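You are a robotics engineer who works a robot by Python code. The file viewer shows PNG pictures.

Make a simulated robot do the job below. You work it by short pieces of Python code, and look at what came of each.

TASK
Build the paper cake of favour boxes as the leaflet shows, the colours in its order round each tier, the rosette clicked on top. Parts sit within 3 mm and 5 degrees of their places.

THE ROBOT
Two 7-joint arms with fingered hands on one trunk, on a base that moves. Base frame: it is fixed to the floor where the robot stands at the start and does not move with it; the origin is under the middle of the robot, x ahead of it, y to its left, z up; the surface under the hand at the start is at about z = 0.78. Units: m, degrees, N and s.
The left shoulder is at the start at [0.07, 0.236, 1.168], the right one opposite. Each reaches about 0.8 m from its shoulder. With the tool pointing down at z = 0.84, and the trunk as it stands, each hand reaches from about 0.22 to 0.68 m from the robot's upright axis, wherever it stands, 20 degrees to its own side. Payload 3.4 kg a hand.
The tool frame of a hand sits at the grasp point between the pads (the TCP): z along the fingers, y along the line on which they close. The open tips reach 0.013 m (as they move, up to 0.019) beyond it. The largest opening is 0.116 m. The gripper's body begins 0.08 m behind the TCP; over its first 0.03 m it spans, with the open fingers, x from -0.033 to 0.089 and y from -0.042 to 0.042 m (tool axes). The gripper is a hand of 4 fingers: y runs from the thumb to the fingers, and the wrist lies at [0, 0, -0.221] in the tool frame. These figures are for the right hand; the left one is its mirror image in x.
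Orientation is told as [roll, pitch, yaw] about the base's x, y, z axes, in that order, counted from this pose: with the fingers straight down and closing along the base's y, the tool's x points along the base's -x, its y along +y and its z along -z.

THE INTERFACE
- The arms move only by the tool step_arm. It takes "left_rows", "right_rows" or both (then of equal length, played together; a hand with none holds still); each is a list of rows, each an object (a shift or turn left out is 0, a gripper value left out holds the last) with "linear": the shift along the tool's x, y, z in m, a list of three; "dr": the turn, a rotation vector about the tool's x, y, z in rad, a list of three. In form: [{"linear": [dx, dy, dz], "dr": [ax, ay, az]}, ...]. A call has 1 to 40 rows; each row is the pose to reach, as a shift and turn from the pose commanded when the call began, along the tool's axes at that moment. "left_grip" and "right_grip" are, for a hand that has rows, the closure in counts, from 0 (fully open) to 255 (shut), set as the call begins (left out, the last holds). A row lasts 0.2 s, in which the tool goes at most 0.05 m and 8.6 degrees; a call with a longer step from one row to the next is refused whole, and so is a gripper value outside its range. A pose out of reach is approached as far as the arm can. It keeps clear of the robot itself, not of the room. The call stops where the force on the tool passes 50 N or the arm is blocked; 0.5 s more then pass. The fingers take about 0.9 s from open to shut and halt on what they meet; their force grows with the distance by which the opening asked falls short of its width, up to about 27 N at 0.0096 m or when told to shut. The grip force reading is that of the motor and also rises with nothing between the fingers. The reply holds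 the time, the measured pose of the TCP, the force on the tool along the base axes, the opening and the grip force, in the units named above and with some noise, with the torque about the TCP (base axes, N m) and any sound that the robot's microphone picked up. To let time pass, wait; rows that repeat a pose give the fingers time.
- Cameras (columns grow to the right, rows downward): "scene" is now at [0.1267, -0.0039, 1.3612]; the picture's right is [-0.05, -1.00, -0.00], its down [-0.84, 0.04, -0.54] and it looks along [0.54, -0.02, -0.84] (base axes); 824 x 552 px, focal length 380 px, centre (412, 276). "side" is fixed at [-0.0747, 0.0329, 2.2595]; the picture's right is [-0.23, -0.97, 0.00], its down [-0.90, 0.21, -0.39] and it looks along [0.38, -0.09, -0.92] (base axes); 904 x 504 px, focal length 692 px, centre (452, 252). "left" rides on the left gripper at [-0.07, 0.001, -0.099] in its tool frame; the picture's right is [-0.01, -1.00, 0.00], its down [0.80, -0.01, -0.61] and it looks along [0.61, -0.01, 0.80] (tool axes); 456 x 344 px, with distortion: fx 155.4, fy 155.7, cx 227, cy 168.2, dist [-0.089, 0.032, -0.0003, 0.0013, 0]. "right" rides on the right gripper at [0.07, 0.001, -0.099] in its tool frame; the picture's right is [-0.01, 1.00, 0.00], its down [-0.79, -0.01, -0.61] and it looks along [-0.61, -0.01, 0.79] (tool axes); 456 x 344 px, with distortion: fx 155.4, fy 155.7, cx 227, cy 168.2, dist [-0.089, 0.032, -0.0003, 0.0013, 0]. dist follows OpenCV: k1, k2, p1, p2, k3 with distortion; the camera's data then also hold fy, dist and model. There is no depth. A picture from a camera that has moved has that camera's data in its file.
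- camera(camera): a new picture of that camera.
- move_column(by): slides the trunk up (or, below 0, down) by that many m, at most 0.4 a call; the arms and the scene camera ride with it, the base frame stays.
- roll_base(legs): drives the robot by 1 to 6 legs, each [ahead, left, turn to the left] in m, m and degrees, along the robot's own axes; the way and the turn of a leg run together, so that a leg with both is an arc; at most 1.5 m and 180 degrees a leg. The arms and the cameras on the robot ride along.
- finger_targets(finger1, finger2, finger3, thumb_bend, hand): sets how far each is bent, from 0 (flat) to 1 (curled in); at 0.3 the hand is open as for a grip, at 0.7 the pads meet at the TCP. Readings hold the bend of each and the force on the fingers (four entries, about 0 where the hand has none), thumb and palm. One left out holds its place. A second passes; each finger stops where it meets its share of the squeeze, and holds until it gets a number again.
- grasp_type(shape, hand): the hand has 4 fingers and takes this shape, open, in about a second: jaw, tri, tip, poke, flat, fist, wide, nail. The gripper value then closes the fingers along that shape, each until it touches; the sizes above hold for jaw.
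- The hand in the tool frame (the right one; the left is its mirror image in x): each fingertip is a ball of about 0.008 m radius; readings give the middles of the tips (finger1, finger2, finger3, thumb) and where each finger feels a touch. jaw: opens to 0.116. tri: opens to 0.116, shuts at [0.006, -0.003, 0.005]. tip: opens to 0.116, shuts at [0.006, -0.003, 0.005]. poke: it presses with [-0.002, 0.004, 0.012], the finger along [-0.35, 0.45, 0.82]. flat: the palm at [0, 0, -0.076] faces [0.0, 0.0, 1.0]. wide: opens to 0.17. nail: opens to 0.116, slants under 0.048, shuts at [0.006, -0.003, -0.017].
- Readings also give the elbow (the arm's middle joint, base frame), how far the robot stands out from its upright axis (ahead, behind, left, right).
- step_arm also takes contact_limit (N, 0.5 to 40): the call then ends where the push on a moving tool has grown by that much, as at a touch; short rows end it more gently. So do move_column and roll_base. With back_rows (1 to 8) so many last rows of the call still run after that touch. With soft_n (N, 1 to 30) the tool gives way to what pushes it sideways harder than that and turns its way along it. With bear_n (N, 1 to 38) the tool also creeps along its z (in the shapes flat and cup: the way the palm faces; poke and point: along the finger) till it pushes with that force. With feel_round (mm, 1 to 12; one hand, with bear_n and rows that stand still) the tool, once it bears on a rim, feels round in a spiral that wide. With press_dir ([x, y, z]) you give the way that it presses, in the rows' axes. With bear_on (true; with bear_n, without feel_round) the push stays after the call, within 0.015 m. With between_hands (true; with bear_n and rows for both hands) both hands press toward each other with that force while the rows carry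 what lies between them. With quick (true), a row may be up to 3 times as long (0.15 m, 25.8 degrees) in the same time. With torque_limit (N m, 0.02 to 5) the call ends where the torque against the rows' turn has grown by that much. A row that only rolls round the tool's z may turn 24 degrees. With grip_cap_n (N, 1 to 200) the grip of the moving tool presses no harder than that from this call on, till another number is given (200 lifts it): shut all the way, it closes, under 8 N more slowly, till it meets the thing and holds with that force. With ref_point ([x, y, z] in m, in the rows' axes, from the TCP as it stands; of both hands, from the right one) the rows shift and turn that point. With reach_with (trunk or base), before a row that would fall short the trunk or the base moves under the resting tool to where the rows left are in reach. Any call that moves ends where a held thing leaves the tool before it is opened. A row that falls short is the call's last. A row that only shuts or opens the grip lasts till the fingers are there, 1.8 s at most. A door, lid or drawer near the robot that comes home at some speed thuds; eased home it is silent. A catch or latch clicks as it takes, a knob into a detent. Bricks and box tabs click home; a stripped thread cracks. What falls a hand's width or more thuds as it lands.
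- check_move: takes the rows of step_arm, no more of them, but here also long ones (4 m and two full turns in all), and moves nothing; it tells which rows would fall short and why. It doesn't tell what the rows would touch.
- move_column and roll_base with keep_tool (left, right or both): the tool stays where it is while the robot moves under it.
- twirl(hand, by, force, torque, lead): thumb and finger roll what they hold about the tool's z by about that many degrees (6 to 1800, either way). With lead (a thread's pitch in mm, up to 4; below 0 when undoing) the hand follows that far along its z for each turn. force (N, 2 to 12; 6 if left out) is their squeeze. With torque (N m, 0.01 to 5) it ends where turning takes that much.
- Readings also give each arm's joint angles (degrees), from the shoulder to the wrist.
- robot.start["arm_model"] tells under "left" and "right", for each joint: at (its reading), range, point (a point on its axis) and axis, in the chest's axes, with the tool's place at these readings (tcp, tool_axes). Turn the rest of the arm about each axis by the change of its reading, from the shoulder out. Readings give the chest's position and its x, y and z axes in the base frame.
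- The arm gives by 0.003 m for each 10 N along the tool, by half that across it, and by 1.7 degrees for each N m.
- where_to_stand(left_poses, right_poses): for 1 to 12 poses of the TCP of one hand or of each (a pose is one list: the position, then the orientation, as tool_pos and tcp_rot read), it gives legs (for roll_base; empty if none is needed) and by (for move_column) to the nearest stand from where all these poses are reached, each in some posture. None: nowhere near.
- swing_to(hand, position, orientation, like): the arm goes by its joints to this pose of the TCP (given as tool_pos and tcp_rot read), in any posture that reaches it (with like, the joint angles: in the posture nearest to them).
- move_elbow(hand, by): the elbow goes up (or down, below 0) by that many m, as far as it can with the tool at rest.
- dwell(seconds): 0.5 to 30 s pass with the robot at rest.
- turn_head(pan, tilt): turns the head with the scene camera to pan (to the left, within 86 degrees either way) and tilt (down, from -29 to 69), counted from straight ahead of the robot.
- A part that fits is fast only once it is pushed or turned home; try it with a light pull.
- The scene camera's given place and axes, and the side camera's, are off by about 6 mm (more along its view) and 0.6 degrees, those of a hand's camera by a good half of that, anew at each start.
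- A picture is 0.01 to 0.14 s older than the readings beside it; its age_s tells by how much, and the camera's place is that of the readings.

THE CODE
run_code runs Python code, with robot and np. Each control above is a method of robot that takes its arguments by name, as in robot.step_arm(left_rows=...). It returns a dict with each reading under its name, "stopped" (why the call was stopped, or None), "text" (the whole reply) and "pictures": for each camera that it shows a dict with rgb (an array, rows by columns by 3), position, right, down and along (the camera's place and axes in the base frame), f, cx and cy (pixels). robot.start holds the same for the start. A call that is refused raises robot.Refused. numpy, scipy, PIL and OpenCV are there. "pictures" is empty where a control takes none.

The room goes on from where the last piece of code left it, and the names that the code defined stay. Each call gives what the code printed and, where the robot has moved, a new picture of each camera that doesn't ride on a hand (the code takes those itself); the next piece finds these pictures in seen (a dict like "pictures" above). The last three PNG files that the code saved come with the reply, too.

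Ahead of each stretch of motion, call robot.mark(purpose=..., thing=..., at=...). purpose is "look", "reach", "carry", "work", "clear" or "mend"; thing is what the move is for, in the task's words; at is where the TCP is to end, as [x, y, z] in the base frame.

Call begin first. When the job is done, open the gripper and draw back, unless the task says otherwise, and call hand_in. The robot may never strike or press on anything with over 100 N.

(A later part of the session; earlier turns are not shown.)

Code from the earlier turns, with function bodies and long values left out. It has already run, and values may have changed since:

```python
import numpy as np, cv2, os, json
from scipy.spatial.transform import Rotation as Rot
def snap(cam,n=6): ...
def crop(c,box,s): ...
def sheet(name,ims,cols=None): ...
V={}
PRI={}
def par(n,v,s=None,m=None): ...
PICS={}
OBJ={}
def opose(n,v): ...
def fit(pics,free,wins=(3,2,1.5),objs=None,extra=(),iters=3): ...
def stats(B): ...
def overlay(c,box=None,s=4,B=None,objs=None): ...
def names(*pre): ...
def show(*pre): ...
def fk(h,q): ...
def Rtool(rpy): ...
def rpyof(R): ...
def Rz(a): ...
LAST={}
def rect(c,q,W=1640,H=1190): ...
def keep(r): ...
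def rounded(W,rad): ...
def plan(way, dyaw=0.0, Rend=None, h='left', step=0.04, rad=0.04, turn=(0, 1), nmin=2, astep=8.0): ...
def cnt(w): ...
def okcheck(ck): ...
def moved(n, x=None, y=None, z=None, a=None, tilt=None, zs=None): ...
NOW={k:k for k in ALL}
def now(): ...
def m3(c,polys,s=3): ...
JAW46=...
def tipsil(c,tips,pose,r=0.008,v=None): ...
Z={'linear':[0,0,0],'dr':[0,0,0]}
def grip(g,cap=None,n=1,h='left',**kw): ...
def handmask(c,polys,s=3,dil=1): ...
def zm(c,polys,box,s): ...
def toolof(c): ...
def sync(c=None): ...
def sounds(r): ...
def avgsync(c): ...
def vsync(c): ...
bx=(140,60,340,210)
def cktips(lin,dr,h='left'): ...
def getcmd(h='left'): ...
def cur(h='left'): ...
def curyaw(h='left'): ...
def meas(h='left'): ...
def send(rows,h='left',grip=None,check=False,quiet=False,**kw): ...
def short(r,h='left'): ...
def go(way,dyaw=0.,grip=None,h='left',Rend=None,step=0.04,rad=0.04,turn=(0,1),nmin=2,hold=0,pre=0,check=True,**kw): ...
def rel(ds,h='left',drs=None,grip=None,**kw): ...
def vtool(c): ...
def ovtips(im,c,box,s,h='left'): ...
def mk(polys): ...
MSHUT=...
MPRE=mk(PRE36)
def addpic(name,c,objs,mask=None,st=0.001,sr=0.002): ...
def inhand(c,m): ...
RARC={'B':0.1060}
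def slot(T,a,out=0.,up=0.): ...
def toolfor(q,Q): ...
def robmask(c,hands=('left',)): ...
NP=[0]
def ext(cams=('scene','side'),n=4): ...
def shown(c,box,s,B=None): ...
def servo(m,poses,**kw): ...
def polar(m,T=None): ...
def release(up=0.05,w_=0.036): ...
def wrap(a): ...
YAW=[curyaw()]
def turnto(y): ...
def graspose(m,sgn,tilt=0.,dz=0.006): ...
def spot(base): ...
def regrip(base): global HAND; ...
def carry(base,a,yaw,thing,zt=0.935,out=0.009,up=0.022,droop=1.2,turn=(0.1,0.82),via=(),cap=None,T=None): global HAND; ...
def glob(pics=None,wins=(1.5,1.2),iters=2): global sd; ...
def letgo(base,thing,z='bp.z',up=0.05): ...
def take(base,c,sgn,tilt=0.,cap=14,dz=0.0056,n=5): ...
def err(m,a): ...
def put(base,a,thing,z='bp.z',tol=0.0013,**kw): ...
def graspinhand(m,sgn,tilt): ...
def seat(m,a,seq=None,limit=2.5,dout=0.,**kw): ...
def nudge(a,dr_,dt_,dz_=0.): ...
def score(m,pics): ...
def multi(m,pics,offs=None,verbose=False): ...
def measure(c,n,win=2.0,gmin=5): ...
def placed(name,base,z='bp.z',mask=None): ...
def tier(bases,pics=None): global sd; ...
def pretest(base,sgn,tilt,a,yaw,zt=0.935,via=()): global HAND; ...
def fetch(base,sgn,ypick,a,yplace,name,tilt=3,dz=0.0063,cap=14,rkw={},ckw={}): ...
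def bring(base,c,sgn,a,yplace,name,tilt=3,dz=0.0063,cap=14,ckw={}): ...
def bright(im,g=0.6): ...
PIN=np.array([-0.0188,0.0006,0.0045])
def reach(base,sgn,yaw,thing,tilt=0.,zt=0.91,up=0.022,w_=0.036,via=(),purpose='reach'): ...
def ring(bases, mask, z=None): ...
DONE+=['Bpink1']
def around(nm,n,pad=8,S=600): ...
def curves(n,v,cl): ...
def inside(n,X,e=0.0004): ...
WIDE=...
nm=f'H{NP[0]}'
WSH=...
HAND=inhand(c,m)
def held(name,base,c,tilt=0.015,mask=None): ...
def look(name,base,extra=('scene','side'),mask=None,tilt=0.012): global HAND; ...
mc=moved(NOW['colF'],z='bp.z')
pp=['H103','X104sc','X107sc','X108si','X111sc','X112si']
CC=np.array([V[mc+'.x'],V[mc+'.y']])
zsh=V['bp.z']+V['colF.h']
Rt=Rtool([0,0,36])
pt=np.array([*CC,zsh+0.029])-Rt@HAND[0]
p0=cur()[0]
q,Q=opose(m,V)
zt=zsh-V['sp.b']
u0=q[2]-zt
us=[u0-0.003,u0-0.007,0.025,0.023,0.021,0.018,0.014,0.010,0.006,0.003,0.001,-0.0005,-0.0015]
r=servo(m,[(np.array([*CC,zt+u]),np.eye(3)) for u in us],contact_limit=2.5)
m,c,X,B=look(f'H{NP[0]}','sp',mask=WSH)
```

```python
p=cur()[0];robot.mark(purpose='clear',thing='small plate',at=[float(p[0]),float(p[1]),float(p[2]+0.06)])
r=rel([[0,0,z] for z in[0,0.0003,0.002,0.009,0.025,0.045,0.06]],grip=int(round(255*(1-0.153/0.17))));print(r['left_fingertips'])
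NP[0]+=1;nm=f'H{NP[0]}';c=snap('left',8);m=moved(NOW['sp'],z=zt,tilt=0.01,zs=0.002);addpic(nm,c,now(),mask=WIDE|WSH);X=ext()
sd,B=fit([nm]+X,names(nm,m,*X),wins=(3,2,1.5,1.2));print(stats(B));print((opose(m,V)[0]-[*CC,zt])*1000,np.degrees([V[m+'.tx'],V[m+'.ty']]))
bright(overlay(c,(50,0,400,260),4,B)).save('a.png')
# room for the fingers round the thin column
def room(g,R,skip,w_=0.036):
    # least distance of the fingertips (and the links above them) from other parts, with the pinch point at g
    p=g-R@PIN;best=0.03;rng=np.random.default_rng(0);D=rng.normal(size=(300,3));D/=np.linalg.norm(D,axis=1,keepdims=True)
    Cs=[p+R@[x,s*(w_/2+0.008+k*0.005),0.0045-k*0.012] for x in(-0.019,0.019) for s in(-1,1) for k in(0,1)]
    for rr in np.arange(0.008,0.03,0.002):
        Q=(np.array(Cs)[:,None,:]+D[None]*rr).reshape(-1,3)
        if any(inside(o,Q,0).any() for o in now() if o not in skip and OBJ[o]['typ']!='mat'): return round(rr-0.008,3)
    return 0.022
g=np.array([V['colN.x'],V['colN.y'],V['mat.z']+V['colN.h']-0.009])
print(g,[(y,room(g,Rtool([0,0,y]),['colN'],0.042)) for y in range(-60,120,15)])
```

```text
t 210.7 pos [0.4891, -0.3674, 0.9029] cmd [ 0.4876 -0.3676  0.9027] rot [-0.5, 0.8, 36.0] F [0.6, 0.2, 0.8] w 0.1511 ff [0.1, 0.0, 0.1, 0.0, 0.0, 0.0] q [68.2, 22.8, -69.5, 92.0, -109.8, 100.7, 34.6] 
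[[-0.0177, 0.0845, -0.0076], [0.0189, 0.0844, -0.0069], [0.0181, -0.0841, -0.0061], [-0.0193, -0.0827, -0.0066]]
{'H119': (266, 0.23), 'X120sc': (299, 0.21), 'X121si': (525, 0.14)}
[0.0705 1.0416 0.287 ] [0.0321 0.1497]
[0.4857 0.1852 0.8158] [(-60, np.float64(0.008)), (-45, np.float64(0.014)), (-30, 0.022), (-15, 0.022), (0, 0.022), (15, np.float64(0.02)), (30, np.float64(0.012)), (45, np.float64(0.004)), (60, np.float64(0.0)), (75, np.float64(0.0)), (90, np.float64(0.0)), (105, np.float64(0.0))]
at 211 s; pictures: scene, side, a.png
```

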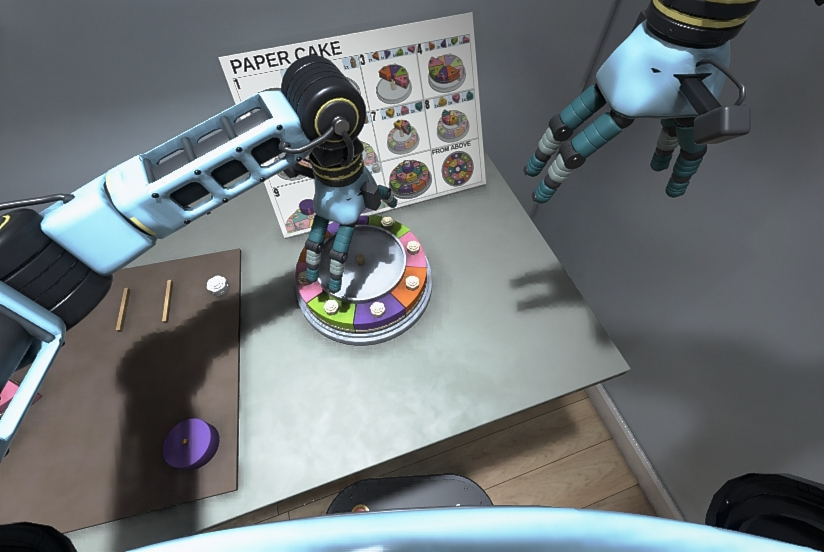

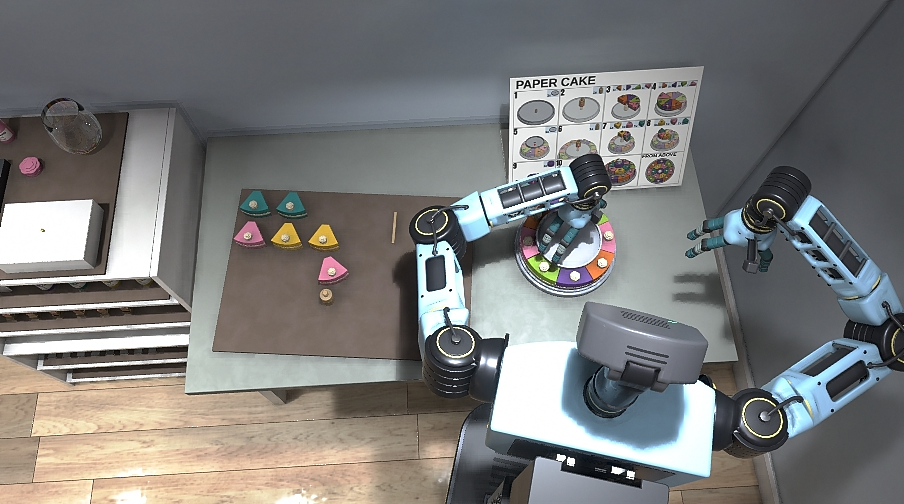

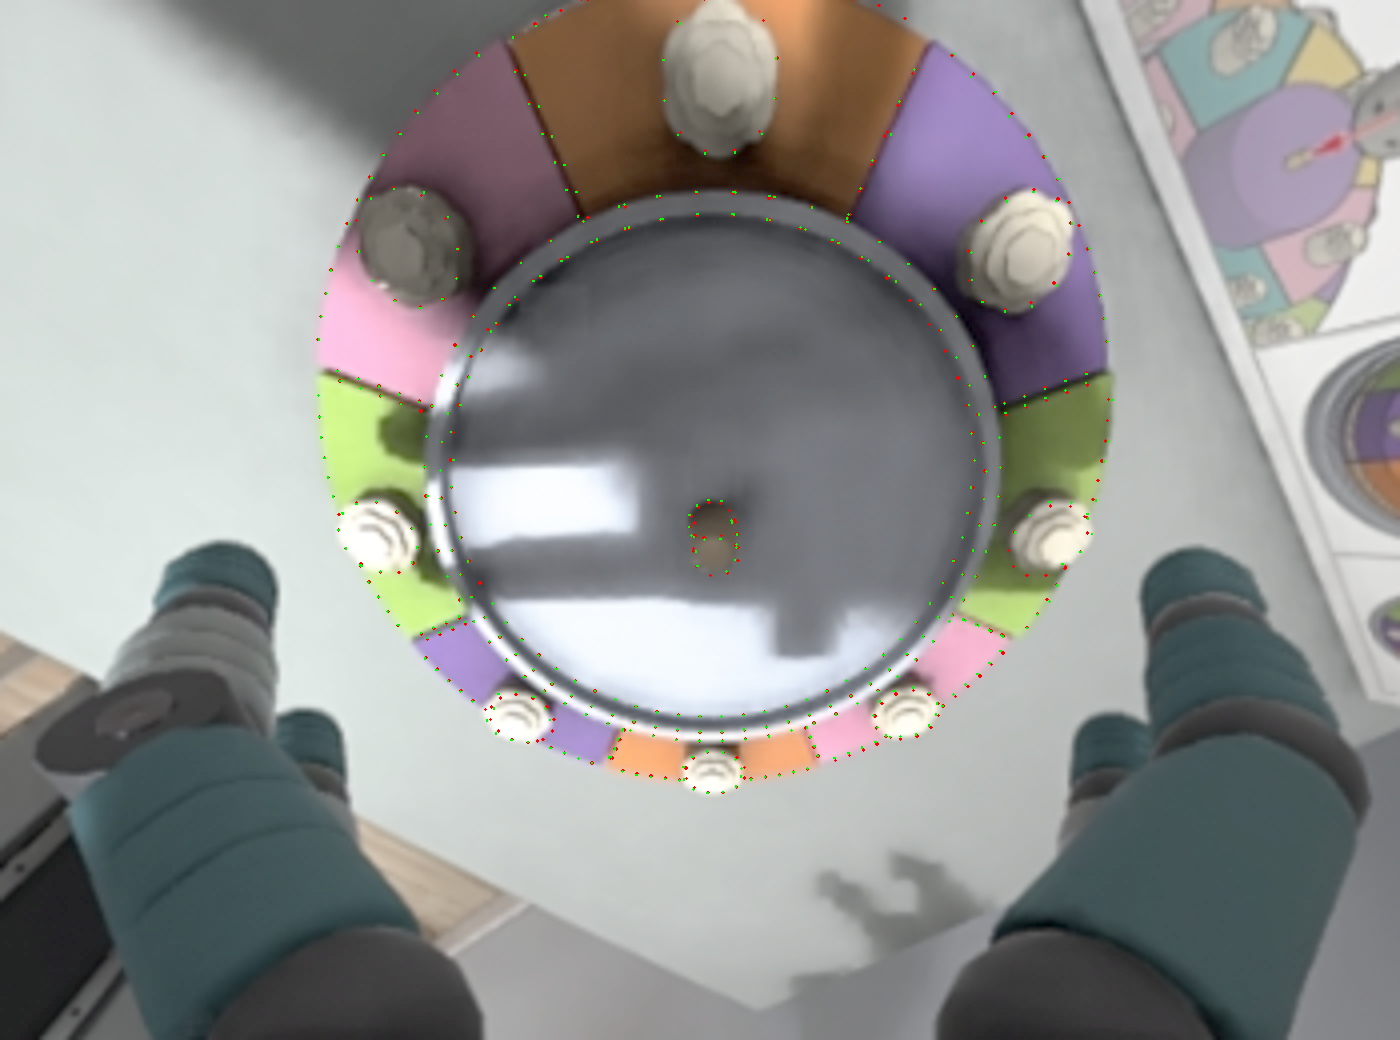

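```python
M42=MPRE|mk(JAW46)
def cylpose(m,yaw,below):
    T=OBJ[m]['typ'];R=Rtool([0,0,yaw]);return opose(m,V)[0]+[0,0,V[T+'.h']-below]-R@PIN,R
pg,Rg=cylpose('colN',10,0.009);p0=cur()[0]
robot.mark(purpose='reach',thing='thin column for the upper tier',at=[float(x) for x in pg])
r=robot.grasp_type(shape='tip',hand='left');keep(r)
r=go([[p0[0],p0[1]+0.04,0.91],[0.48,0.0,0.905],[pg[0],pg[1]-0.01,0.895],pg+[0,0,0.042]],dyaw=turnto(10),Rend=Rg,rad=0.05,step=0.045,grip=cnt(0.042));YAW[0]=10
def spot(base,mask=MPRE):
    NP[0]+=1;nm=f'H{NP[0]}';c=snap('left',8);old=NOW[base];m=moved(old);addpic(nm,c,now(),mask=mask)
    sd,B=fit([nm],names(nm,m),wins=(4,2,1.5,1.2));n=sum(len(b['i']) for b in B if b['n']==m)
    print(stats(B),'points on it',n,'moved by',[round(float(V[m+'.'+a]-V[old+'.'+a])*1000,1) for a in 'xya' if m+'.'+a in V],'tool-cmd',(vtool(c)[0]-cur()[0])*1000)
    return m,c,B
m,c,B=spot('colN',M42)
X,B2=tier(DONE)
ms=[moved(NOW['sp']),moved(NOW['colF'])]
for p in X: PICS[p]['objs']=now()
sd,B2=fit(X,names(*ms),wins=(2,1.5,1.2),objs=ms);show(*ms)
bright(overlay(c,(50,0,400,260),4,B)).save('a.png');overlay(PICS[X[0]],(285,200,445,355),7,B2).save('b.png')
```

```text
t 215.8 pos [0.468, 0.1792, 0.8628] cmd [0.4673 0.1813 0.8623] rot [0.1, 0.3, 10.1] F [-0.6, 0.2, 0.6] w 0.0416 ff [0.0, 0.1, 0.0, 0.0, 0.0, 0.0] q [51.9, 122.7, -83.5, 116.2, -82.5, 58.2, -62.3] 
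{'H122': (80, 0.13)} points on it 46 moved by [-0.3, 0.2] tool-cmd [ 0.9937 -0.7063  0.9241]
   Borange1#12: arc 106.1 ang 36.59 yaw 36.18 dz 0.0 tilt(out up,ccw up) 0.0 0.0
   Bpurple2#13: arc 106.2 ang -8.04 yaw -8.82 dz 0.0 tilt(out up,ccw up) 0.0 0.0
   Bgreen2#12: arc 106.5 ang -54.53 yaw -54.28 dz 0.0 tilt(out up,ccw up) 0.0 0.0
   Bpink2#11: arc 104.9 ang -98.90 yaw -98.26 dz 0.0 tilt(out up,ccw up) 0.0 0.0
   Borange2#15: arc 106.5 ang -143.40 yaw -142.46 dz 0.0 tilt(out up,ccw up) 0.0 0.0
   Bpurple1#11: arc 106.5 ang 172.07 yaw 171.48 dz 0.0 tilt(out up,ccw up) 0.0 0.0
   Bgreen1#10: arc 106.4 ang 126.11 yaw 126.38 dz 0.0 tilt(out up,ccw up) 0.0 0.0
   Bpink1#7: arc 107.1 ang 80.68 yaw 80.50 dz 0.0 tilt(out up,ccw up) 0.0 0.0
{'sp#7.x': (488.7, 0.1), 'sp#7.y': (-367.5, 0.1), 'colF#5.x': (488.9, 0.6), 'colF#5.y': (-368.0, 0.5)}
at 216 s; pictures: scene, side, a.png, b.png
```

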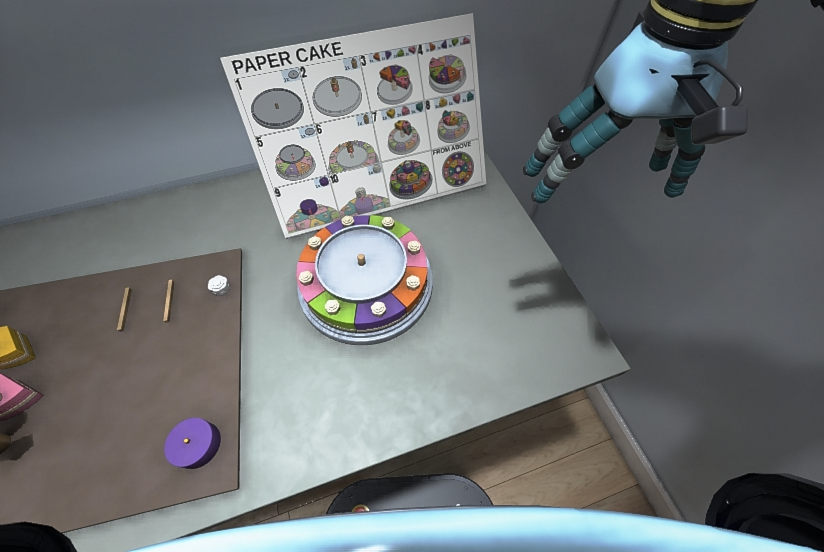

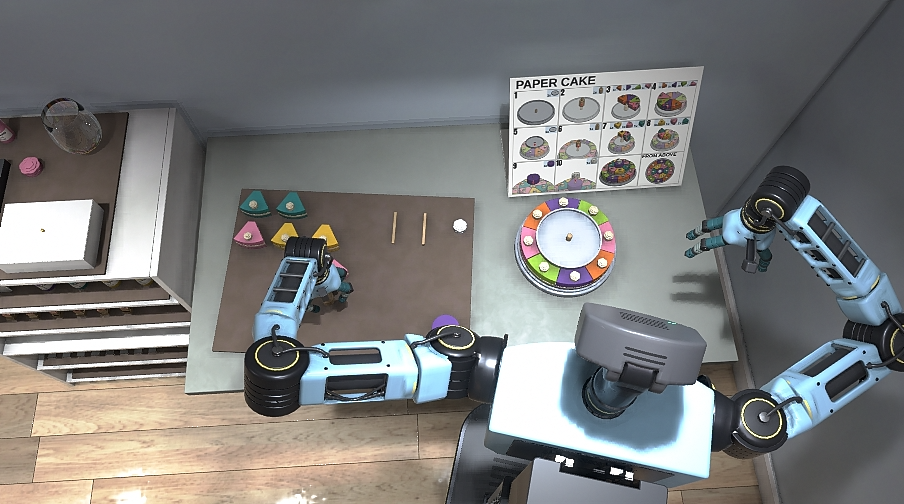

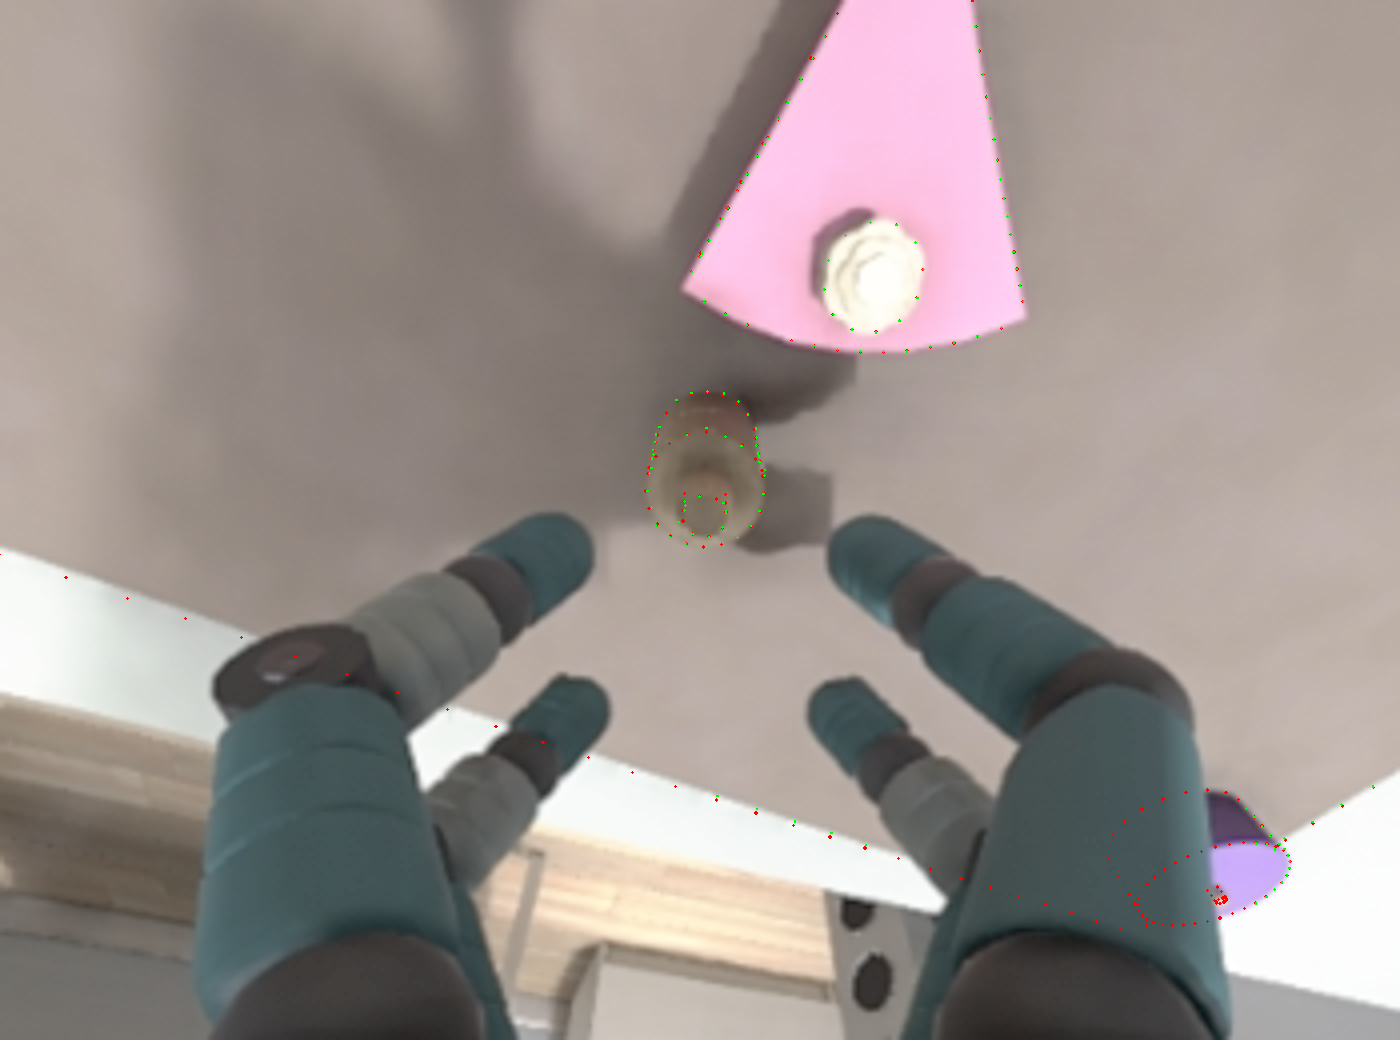

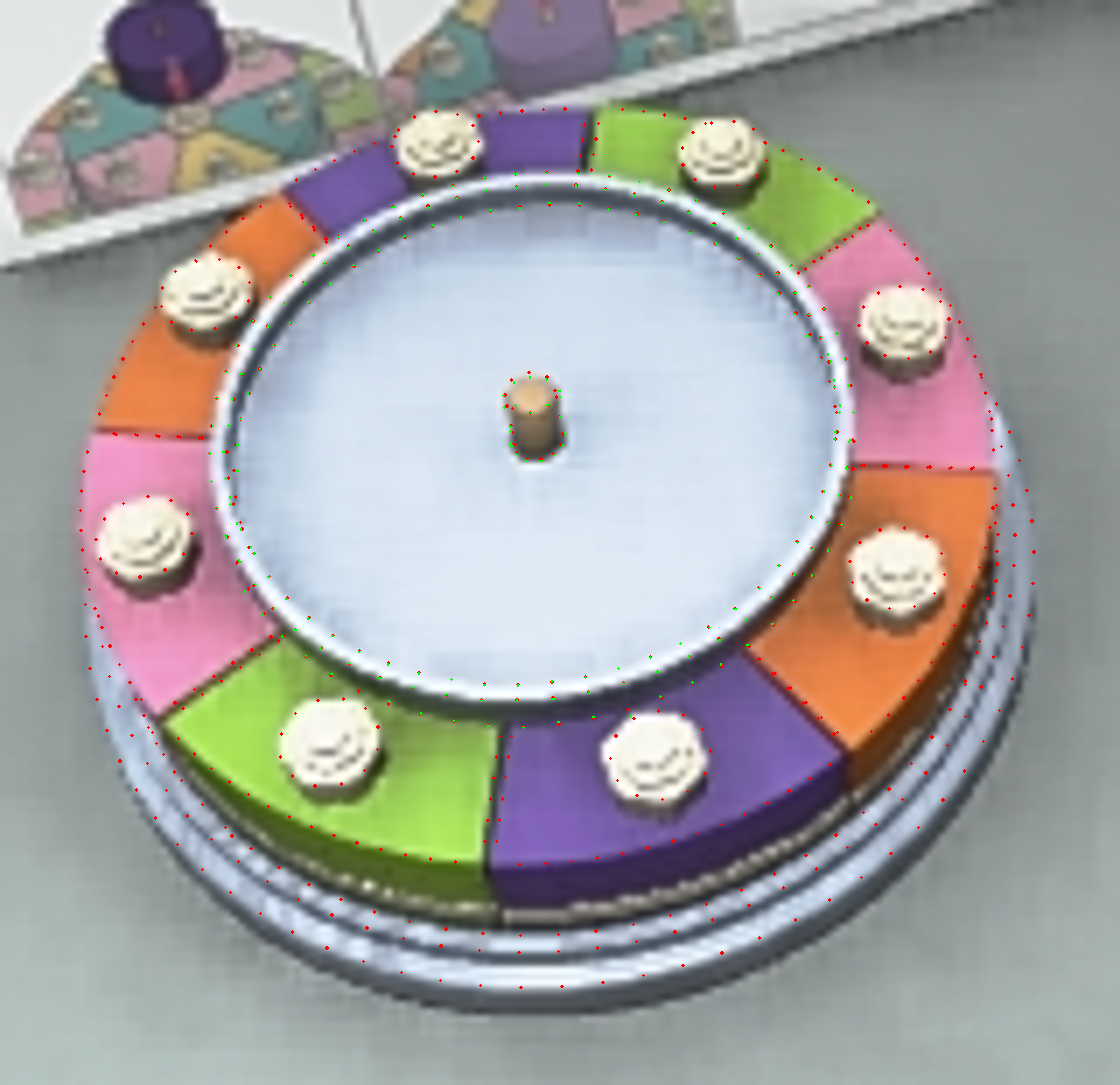

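```python
PIN=np.array([-0.0185,0.0006,0.0045])
def descend(pg,Rg,c,f=((0.7,0.12),(1,0.38),(1,0.68),(1,0.9),(1,0.98),(1,1))):
    p,R=vtool(c);d=pg-p;dr=Rot.from_matrix(Rg@R.T).as_rotvec()
    if np.hypot(d[0],d[1])>0.008 or np.linalg.norm(dr)>0.1: print('large correction',d,dr);raise RuntimeError('look first')
    return rel([[d[0]*a,d[1]*a,d[2]*b] for a,b in f],drs=[dr*a for a,b in f])
def regrip(base,mask=MSHUT):
    global HAND
    m=NOW[base];NP[0]+=1;nm=f'H{NP[0]}';c=snap('left',8);m2=moved(m);addpic(nm,c,now(),mask=mask)
    sd,B=fit([nm],names(nm,m2),wins=(4,2,1.5,1.2));multi(m2,[nm]);HAND=inhand(c,m2)
    print(stats(B),'shifted',[round(float(V[m2+'.'+a]-V[m+'.'+a])*1000,1) for a in 'xya' if m+'.'+a in V],'in hand',HAND[0],rpyof(HAND[1]))
    return m2,c,B
pg,Rg=cylpose(NOW['colN'],10,0.009)
r=descend(pg,Rg,c)
r=send([Z]*5,grip=255,grip_cap_n=12);print(LAST['touch'],r['left_fingertips'])
M27=mk([[(0,1032),(290,810),(310,620),(335,480),(390,455),(460,448),(530,405),(580,378),(628,390),(628,435),(570,460),(480,545),(490,590),(590,520),(650,500),(720,500),(780,535),(850,590),(868,540),(785,460),(732,430),(735,390),(775,378),(862,425),(940,470),(1010,490),(1075,770),(1300,1032)]])&~mk([[(575,770),(575,675),(650,600),(690,585),(795,670),(795,770)]])
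m,c,B=regrip('colN',M27)
bright(ovtips(overlay(c,bx,5,B),c,bx,5)).save('a.png')
```

```text
t 217.4 pos [0.4677, 0.1806, 0.8202] cmd [0.4663 0.1822 0.8194] rot [-0.3, 0.0, 10.1] F [0.2, 0.0, 0.7] w 0.0416 ff [0.0, 0.1, 0.0, 0.0, 0.1, 0.1] q [50.9, 118.4, -89.1, 113.4, -85.4, 51.7, -61.2] 
t 219.6 pos [0.4678, 0.1808, 0.8201] cmd [0.4663 0.1822 0.8194] rot [-0.2, 0.0, 10.1] F [-0.3, 0.1, 0.1] w 0.0129 ff [2.5, 0.1, 0.1, 0.0, 2.5, 0.0] q [50.9, 118.4, -89.1, 113.4, -85.4, 51.7, -61.2] 
[[-0.0179, 0.0139, 0.005], None, None, [-0.0181, -0.0122, 0.0048]] [[-0.0191, 0.0205, 0.0053], [0.019, 0.0067, 0.0044], [0.0183, -0.0075, 0.0053], [-0.0192, -0.0192, 0.006]]
{'H125': (77, 0.16)} shifted [-0.3, 1.6] in hand [-0.0184  0.0014  0.0324] [-0.2051  0.1345 10.0841]
at 220 s; pictures: scene, side, a.png
```

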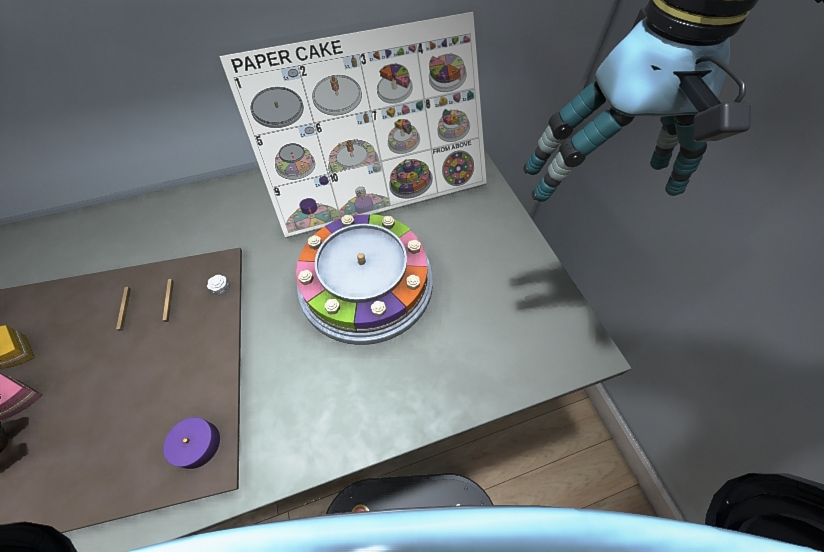

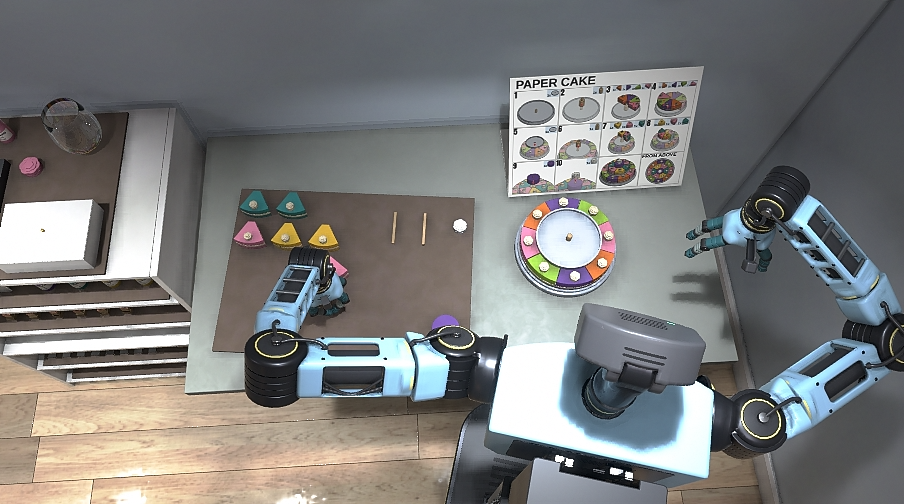

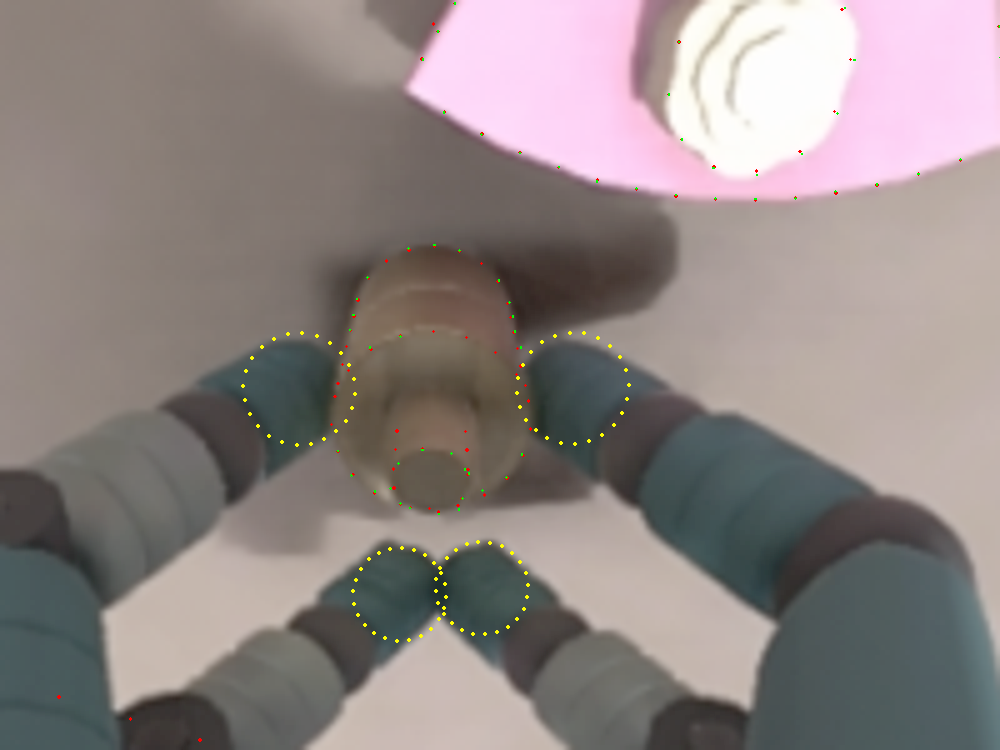

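```python
import inspect
print(NOW, RARC)
print({k:round(float(v)*1000,2) for k,v in V.items() if k.split('.')[0] in('S','B','colN','colF','box','ros','sp','bp','mat')})
cs=snap('scene',4);cd=snap('side',4);cl=snap('left',4)
crop(cs,(0,0,824,552),2).save('a.png');crop(cd,(0,0,904,504),2).save('b.png');crop(cl,(0,0,456,344),3).save('c.png')
```

```text
{'Bgreen1': 'Bgreen1#10', 'Borange1': 'Borange1#12', 'Bpink1': 'Bpink1#7', 'Bpurple1': 'Bpurple1#11', 'Bpurple2': 'Bpurple2#13', 'Bpink2': 'Bpink2#11', 'Borange2': 'Borange2#15', 'Bgreen2': 'Bgreen2#12', 'Spink1': 'Spink1', 'Syellow1': 'Syellow1', 'Syellow2': 'Syellow2', 'Spink2': 'Spink2', 'Steal1': 'Steal1', 'Steal2': 'Steal2', 'colF': 'colF#5', 'colN': 'colN#2', 'box': 'box', 'ros': 'ros', 'sp': 'sp#7', 'bp': 'bp', 'mat': 'mat'} {'B': 0.1059}
{'mat.z': 788.01, 'B.R': 105.16, 'B.r0': 16.96, 'B.h': 41.8, 'B.rk': 89.78, 'B.kr': 10.69, 'B.kh': 10.36, 'B.g': 0.2, 'B.dal': 1.22, 'S.R': 67.71, 'S.r0': 13.75, 'S.h': 35.8, 'S.rk': 54.18, 'S.kr': 8.66, 'S.kh': 10.06, 'S.g': -0.1, 'S.dal': -0.37, 'colF.r': 16.47, 'colF.h': 42.73, 'colF.pr': 5.66, 'colF.ph': 22.12, 'colN.r': 13.44, 'colN.h': 36.77, 'colN.pr': 4.58, 'colN.ph': 13.71, 'colF.x': 685.75, 'colF.y': 125.87, 'colN.x': 485.69, 'colN.y': 185.16, 'box.r': 29.73, 'box.h': 27.34, 'box.pr': 2.03, 'box.ph': 6.64, 'box.x': 355.95, 'box.y': -54.66, 'ros.r': 15.59, 'ros.h': 15.96, 'ros.x': 592.91, 'ros.y': -142.52, 'sp.ro': 73.66, 'sp.ri': 69.75, 'sp.h': 19.92, 'sp.f': 12.16, 'sp.hr': 5.99, 'sp.x': 616.57, 'sp.y': -26.56, 'bp.ro': 111.55, 'bp.ri': 107.43, 'bp.h': 7.86, 'bp.pr': 5.82, 'bp.ph': 23.36, 'bp.x': 488.12, 'bp.y': -368.42, 'bp.z': 795.91, 'mat.x': 0.0, 'mat.y': 0.0, 'mat.0x': 276.74, 'mat.0y': -87.84, 'mat.1x': 662.92, 'mat.1y': -195.05, 'mat.2x': 812.36, 'mat.2y': 344.05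, 'mat.3x': 425.57, 'mat.3y': 452.52, 'bp.rb': 116.51, 'sp.b': 8.0}
at 220 s; pictures: a.png, b.png, c.png
```

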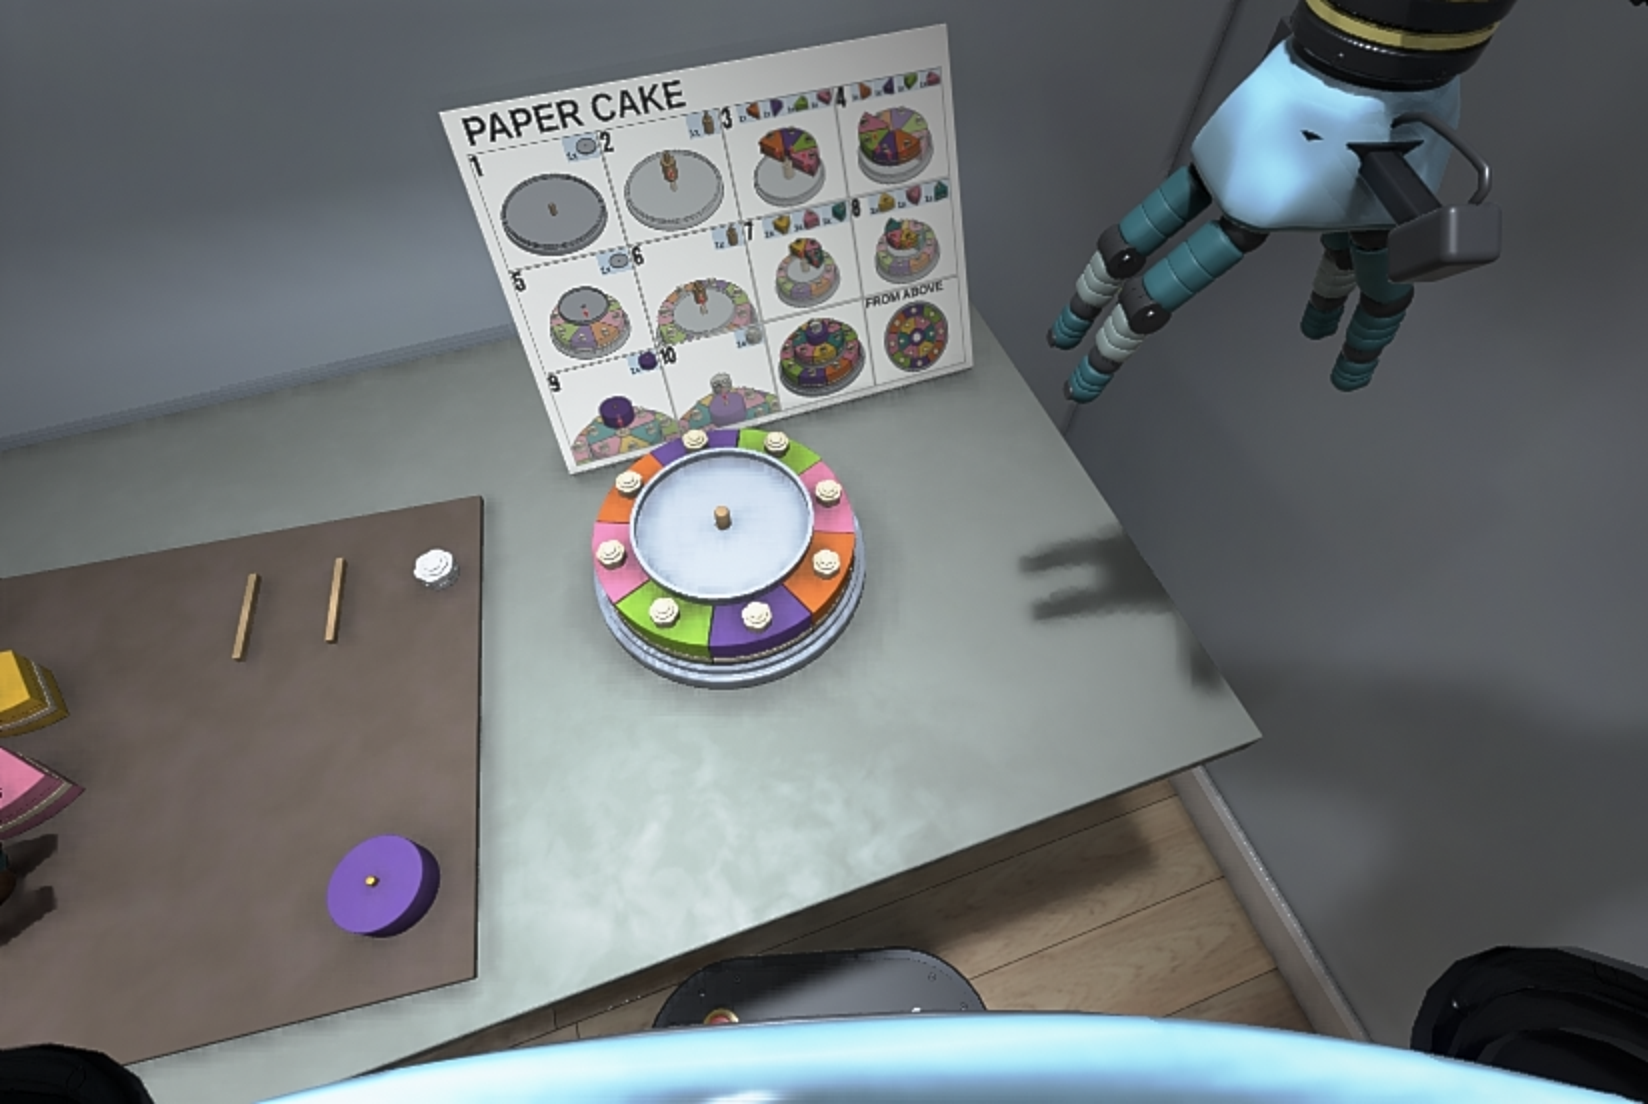

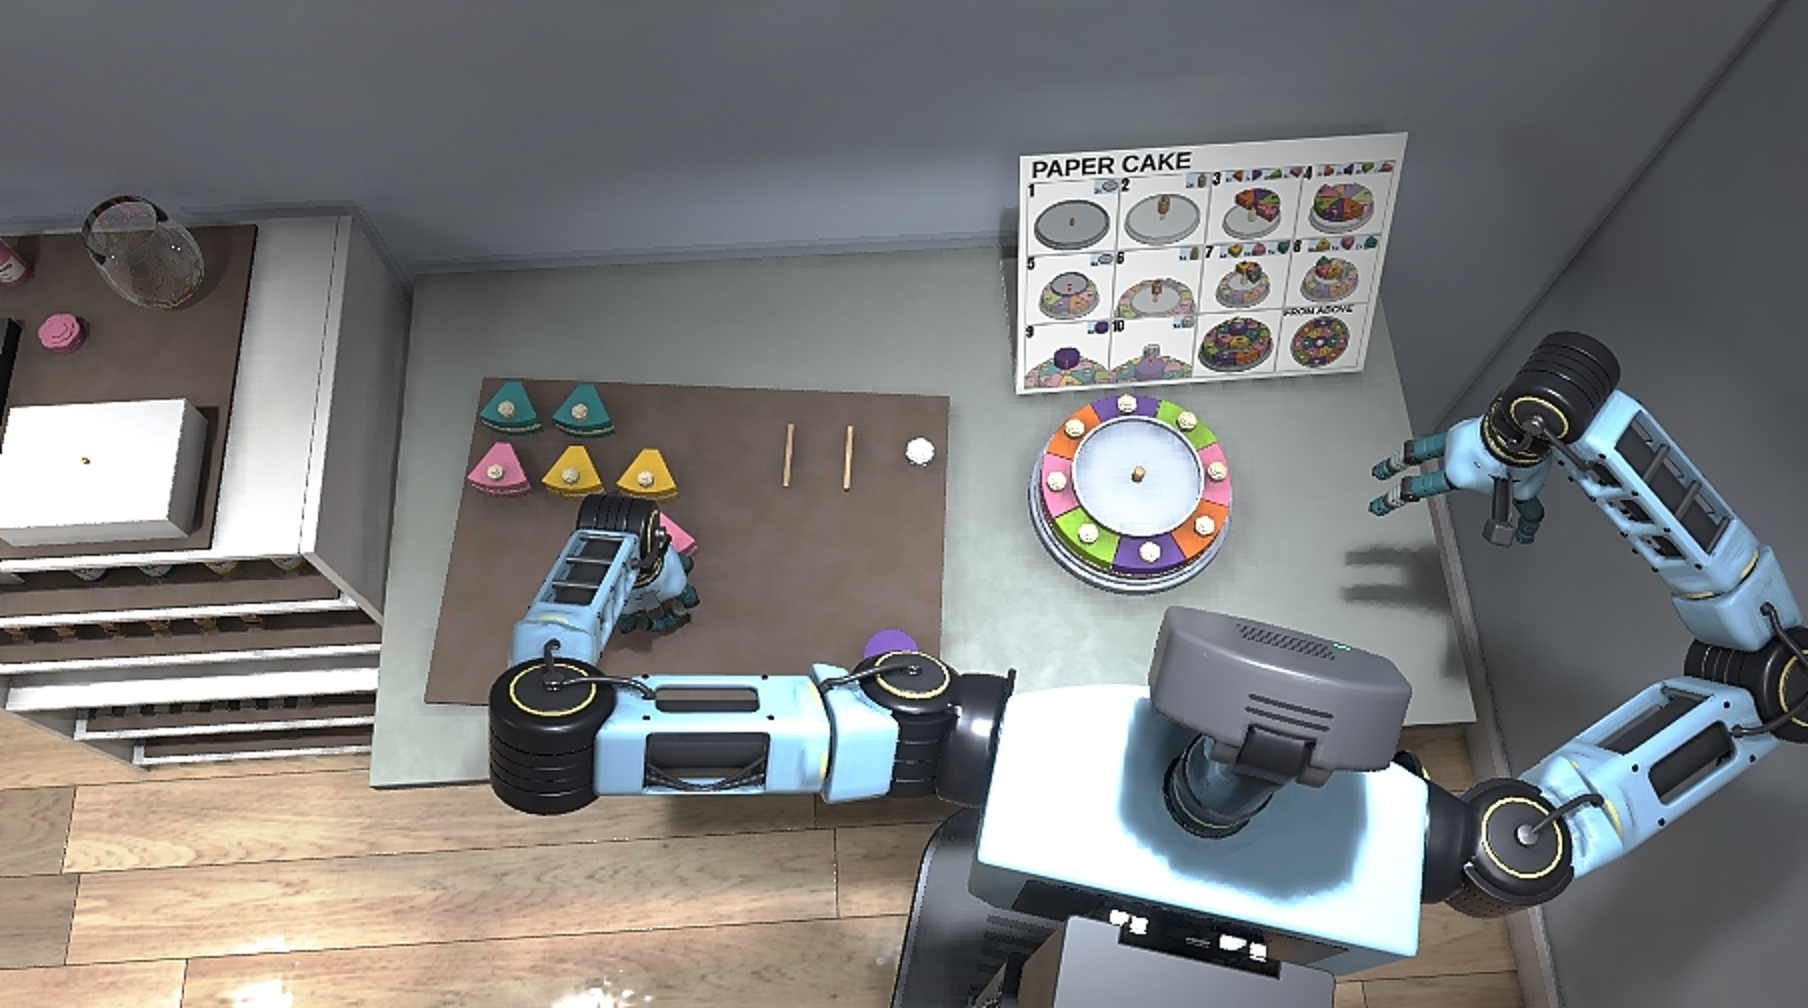

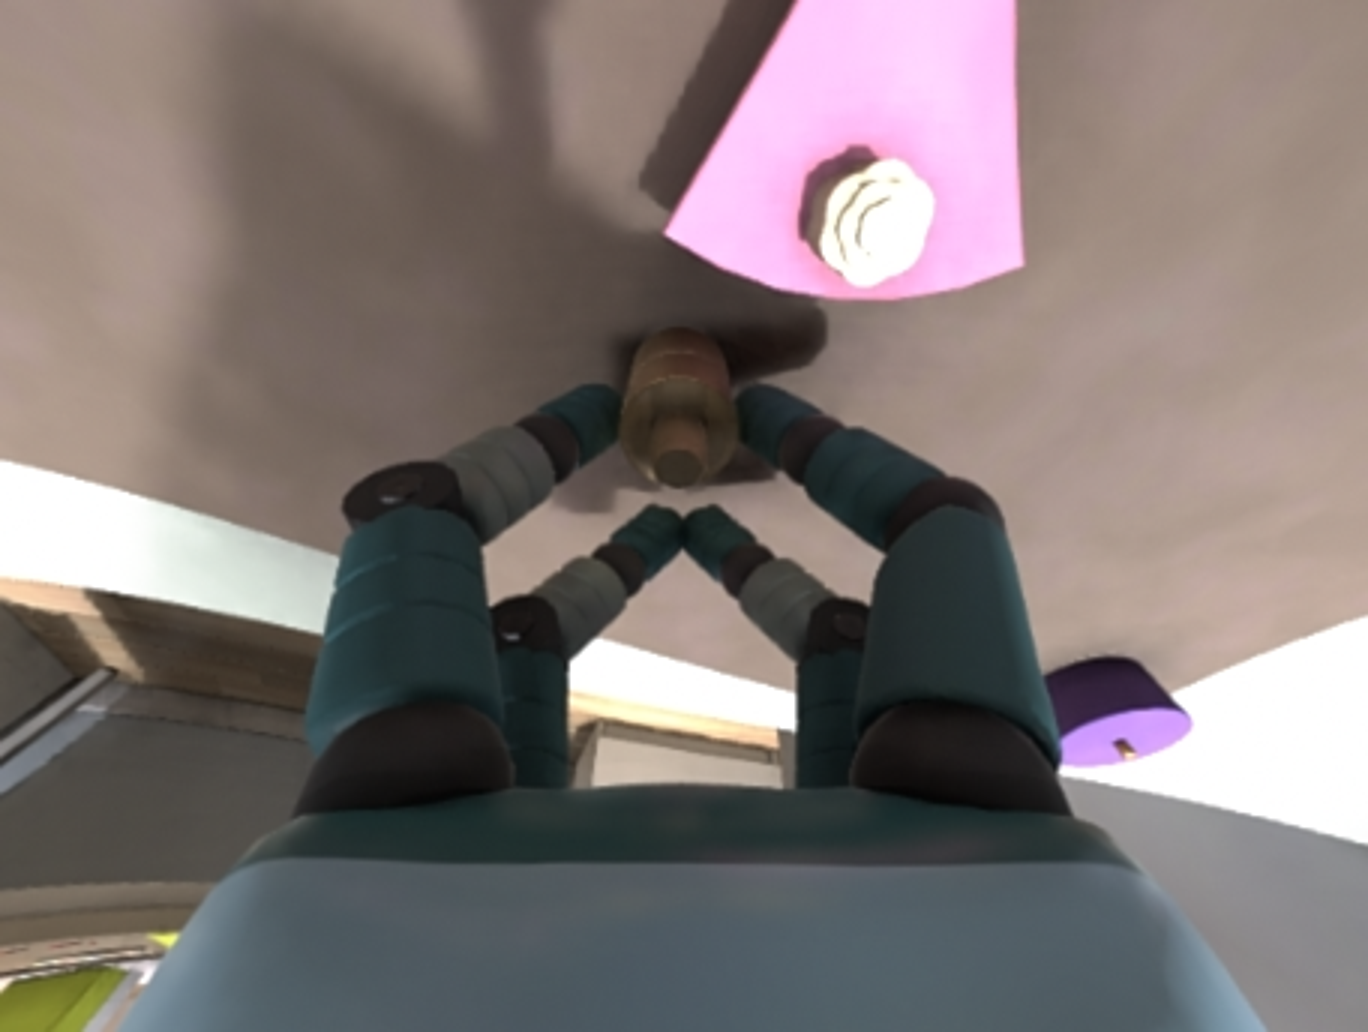

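```python
cF=NOW['colF'];sp=NOW['sp']
PEG=np.array([V[cF+'.x'],V[cF+'.y']]);ZF=V[OBJ[sp]['z']]+V['sp.f'];ZPEG=V[OBJ[cF]['z']]+V['colF.h']+V['colF.ph'];print(PEG,ZF,ZPEG,V[sp+'.x'],V[sp+'.y'])
print(HAND)
Rt=Rtool([0,0,0]);pt=np.array([*PEG,ZPEG+0.009])-Rt@HAND[0];pf=np.array([*PEG,ZF])-Rt@HAND[0];p0=cur()[0]
robot.mark(purpose='carry',thing='thin column',at=[float(x) for x in pf])
r=go([[p0[0],p0[1],0.90],[0.47,0.0,0.93],[pt[0],pt[1]+0.01,0.935],pt],dyaw=turnto(0),Rend=Rt,rad=0.04,turn=(0.1,0.8),pre=1,grip=255,grip_cap_n=14);YAW[0]=0
NP[0]+=1;m,c,X,B=look(f'H{NP[0]}','colN',mask=M27)
overlay(c,None,3,B).save('a.png')
sheet('b.png',[bright(overlay(c,(170,70,290,190),6,B)),bright(crop(c,(170,70,290,190),6))])
sheet('c.png',[around(X[0],m,30),around(X[1],m,30)])
```

```text
[ 0.4889 -0.368 ] 0.8430852002792855 0.8607619013672804 0.488704723539532 -0.3675216853780731
(array([-0.0184,  0.0014,  0.0324]), array([[-0.9845, -0.1751, -0.0017],
       [-0.1751,  0.9845, -0.0039],
       [ 0.0023, -0.0036, -1.    ]]))
t 224.8 pos [0.47, -0.3691, 0.9016] cmd [ 0.4705 -0.3695  0.9022] rot [0.0, 0.1, 0.2] F [0.0, 0.2, -0.6] w 0.0137 ff [12.9, 0.1, 0.0, 0.0, 13.0, 0.0] q [71.8, 23.1, -74.8, 94.4, -106.3, 98.5, 3.1] 
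{'H126': (206, 0.3), 'X127sc': (294, 0.21), 'X128si': (484, 0.13)} [28, 27, 28, 28, 28, 10] sd [0.2, 0.2, 0.3, 6.0, 5.6]
  tool [ 0.471  -0.369   0.9015] in hand [-0.0191  0.0011  0.0314] [ 0.8208 -0.155   0.1833]
   colN#3 [ 0.49   -0.3678  0.8701] tilt [-0.8791  0.0286]
at 225 s; pictures: scene, side, a.png, b.png, c.png
```

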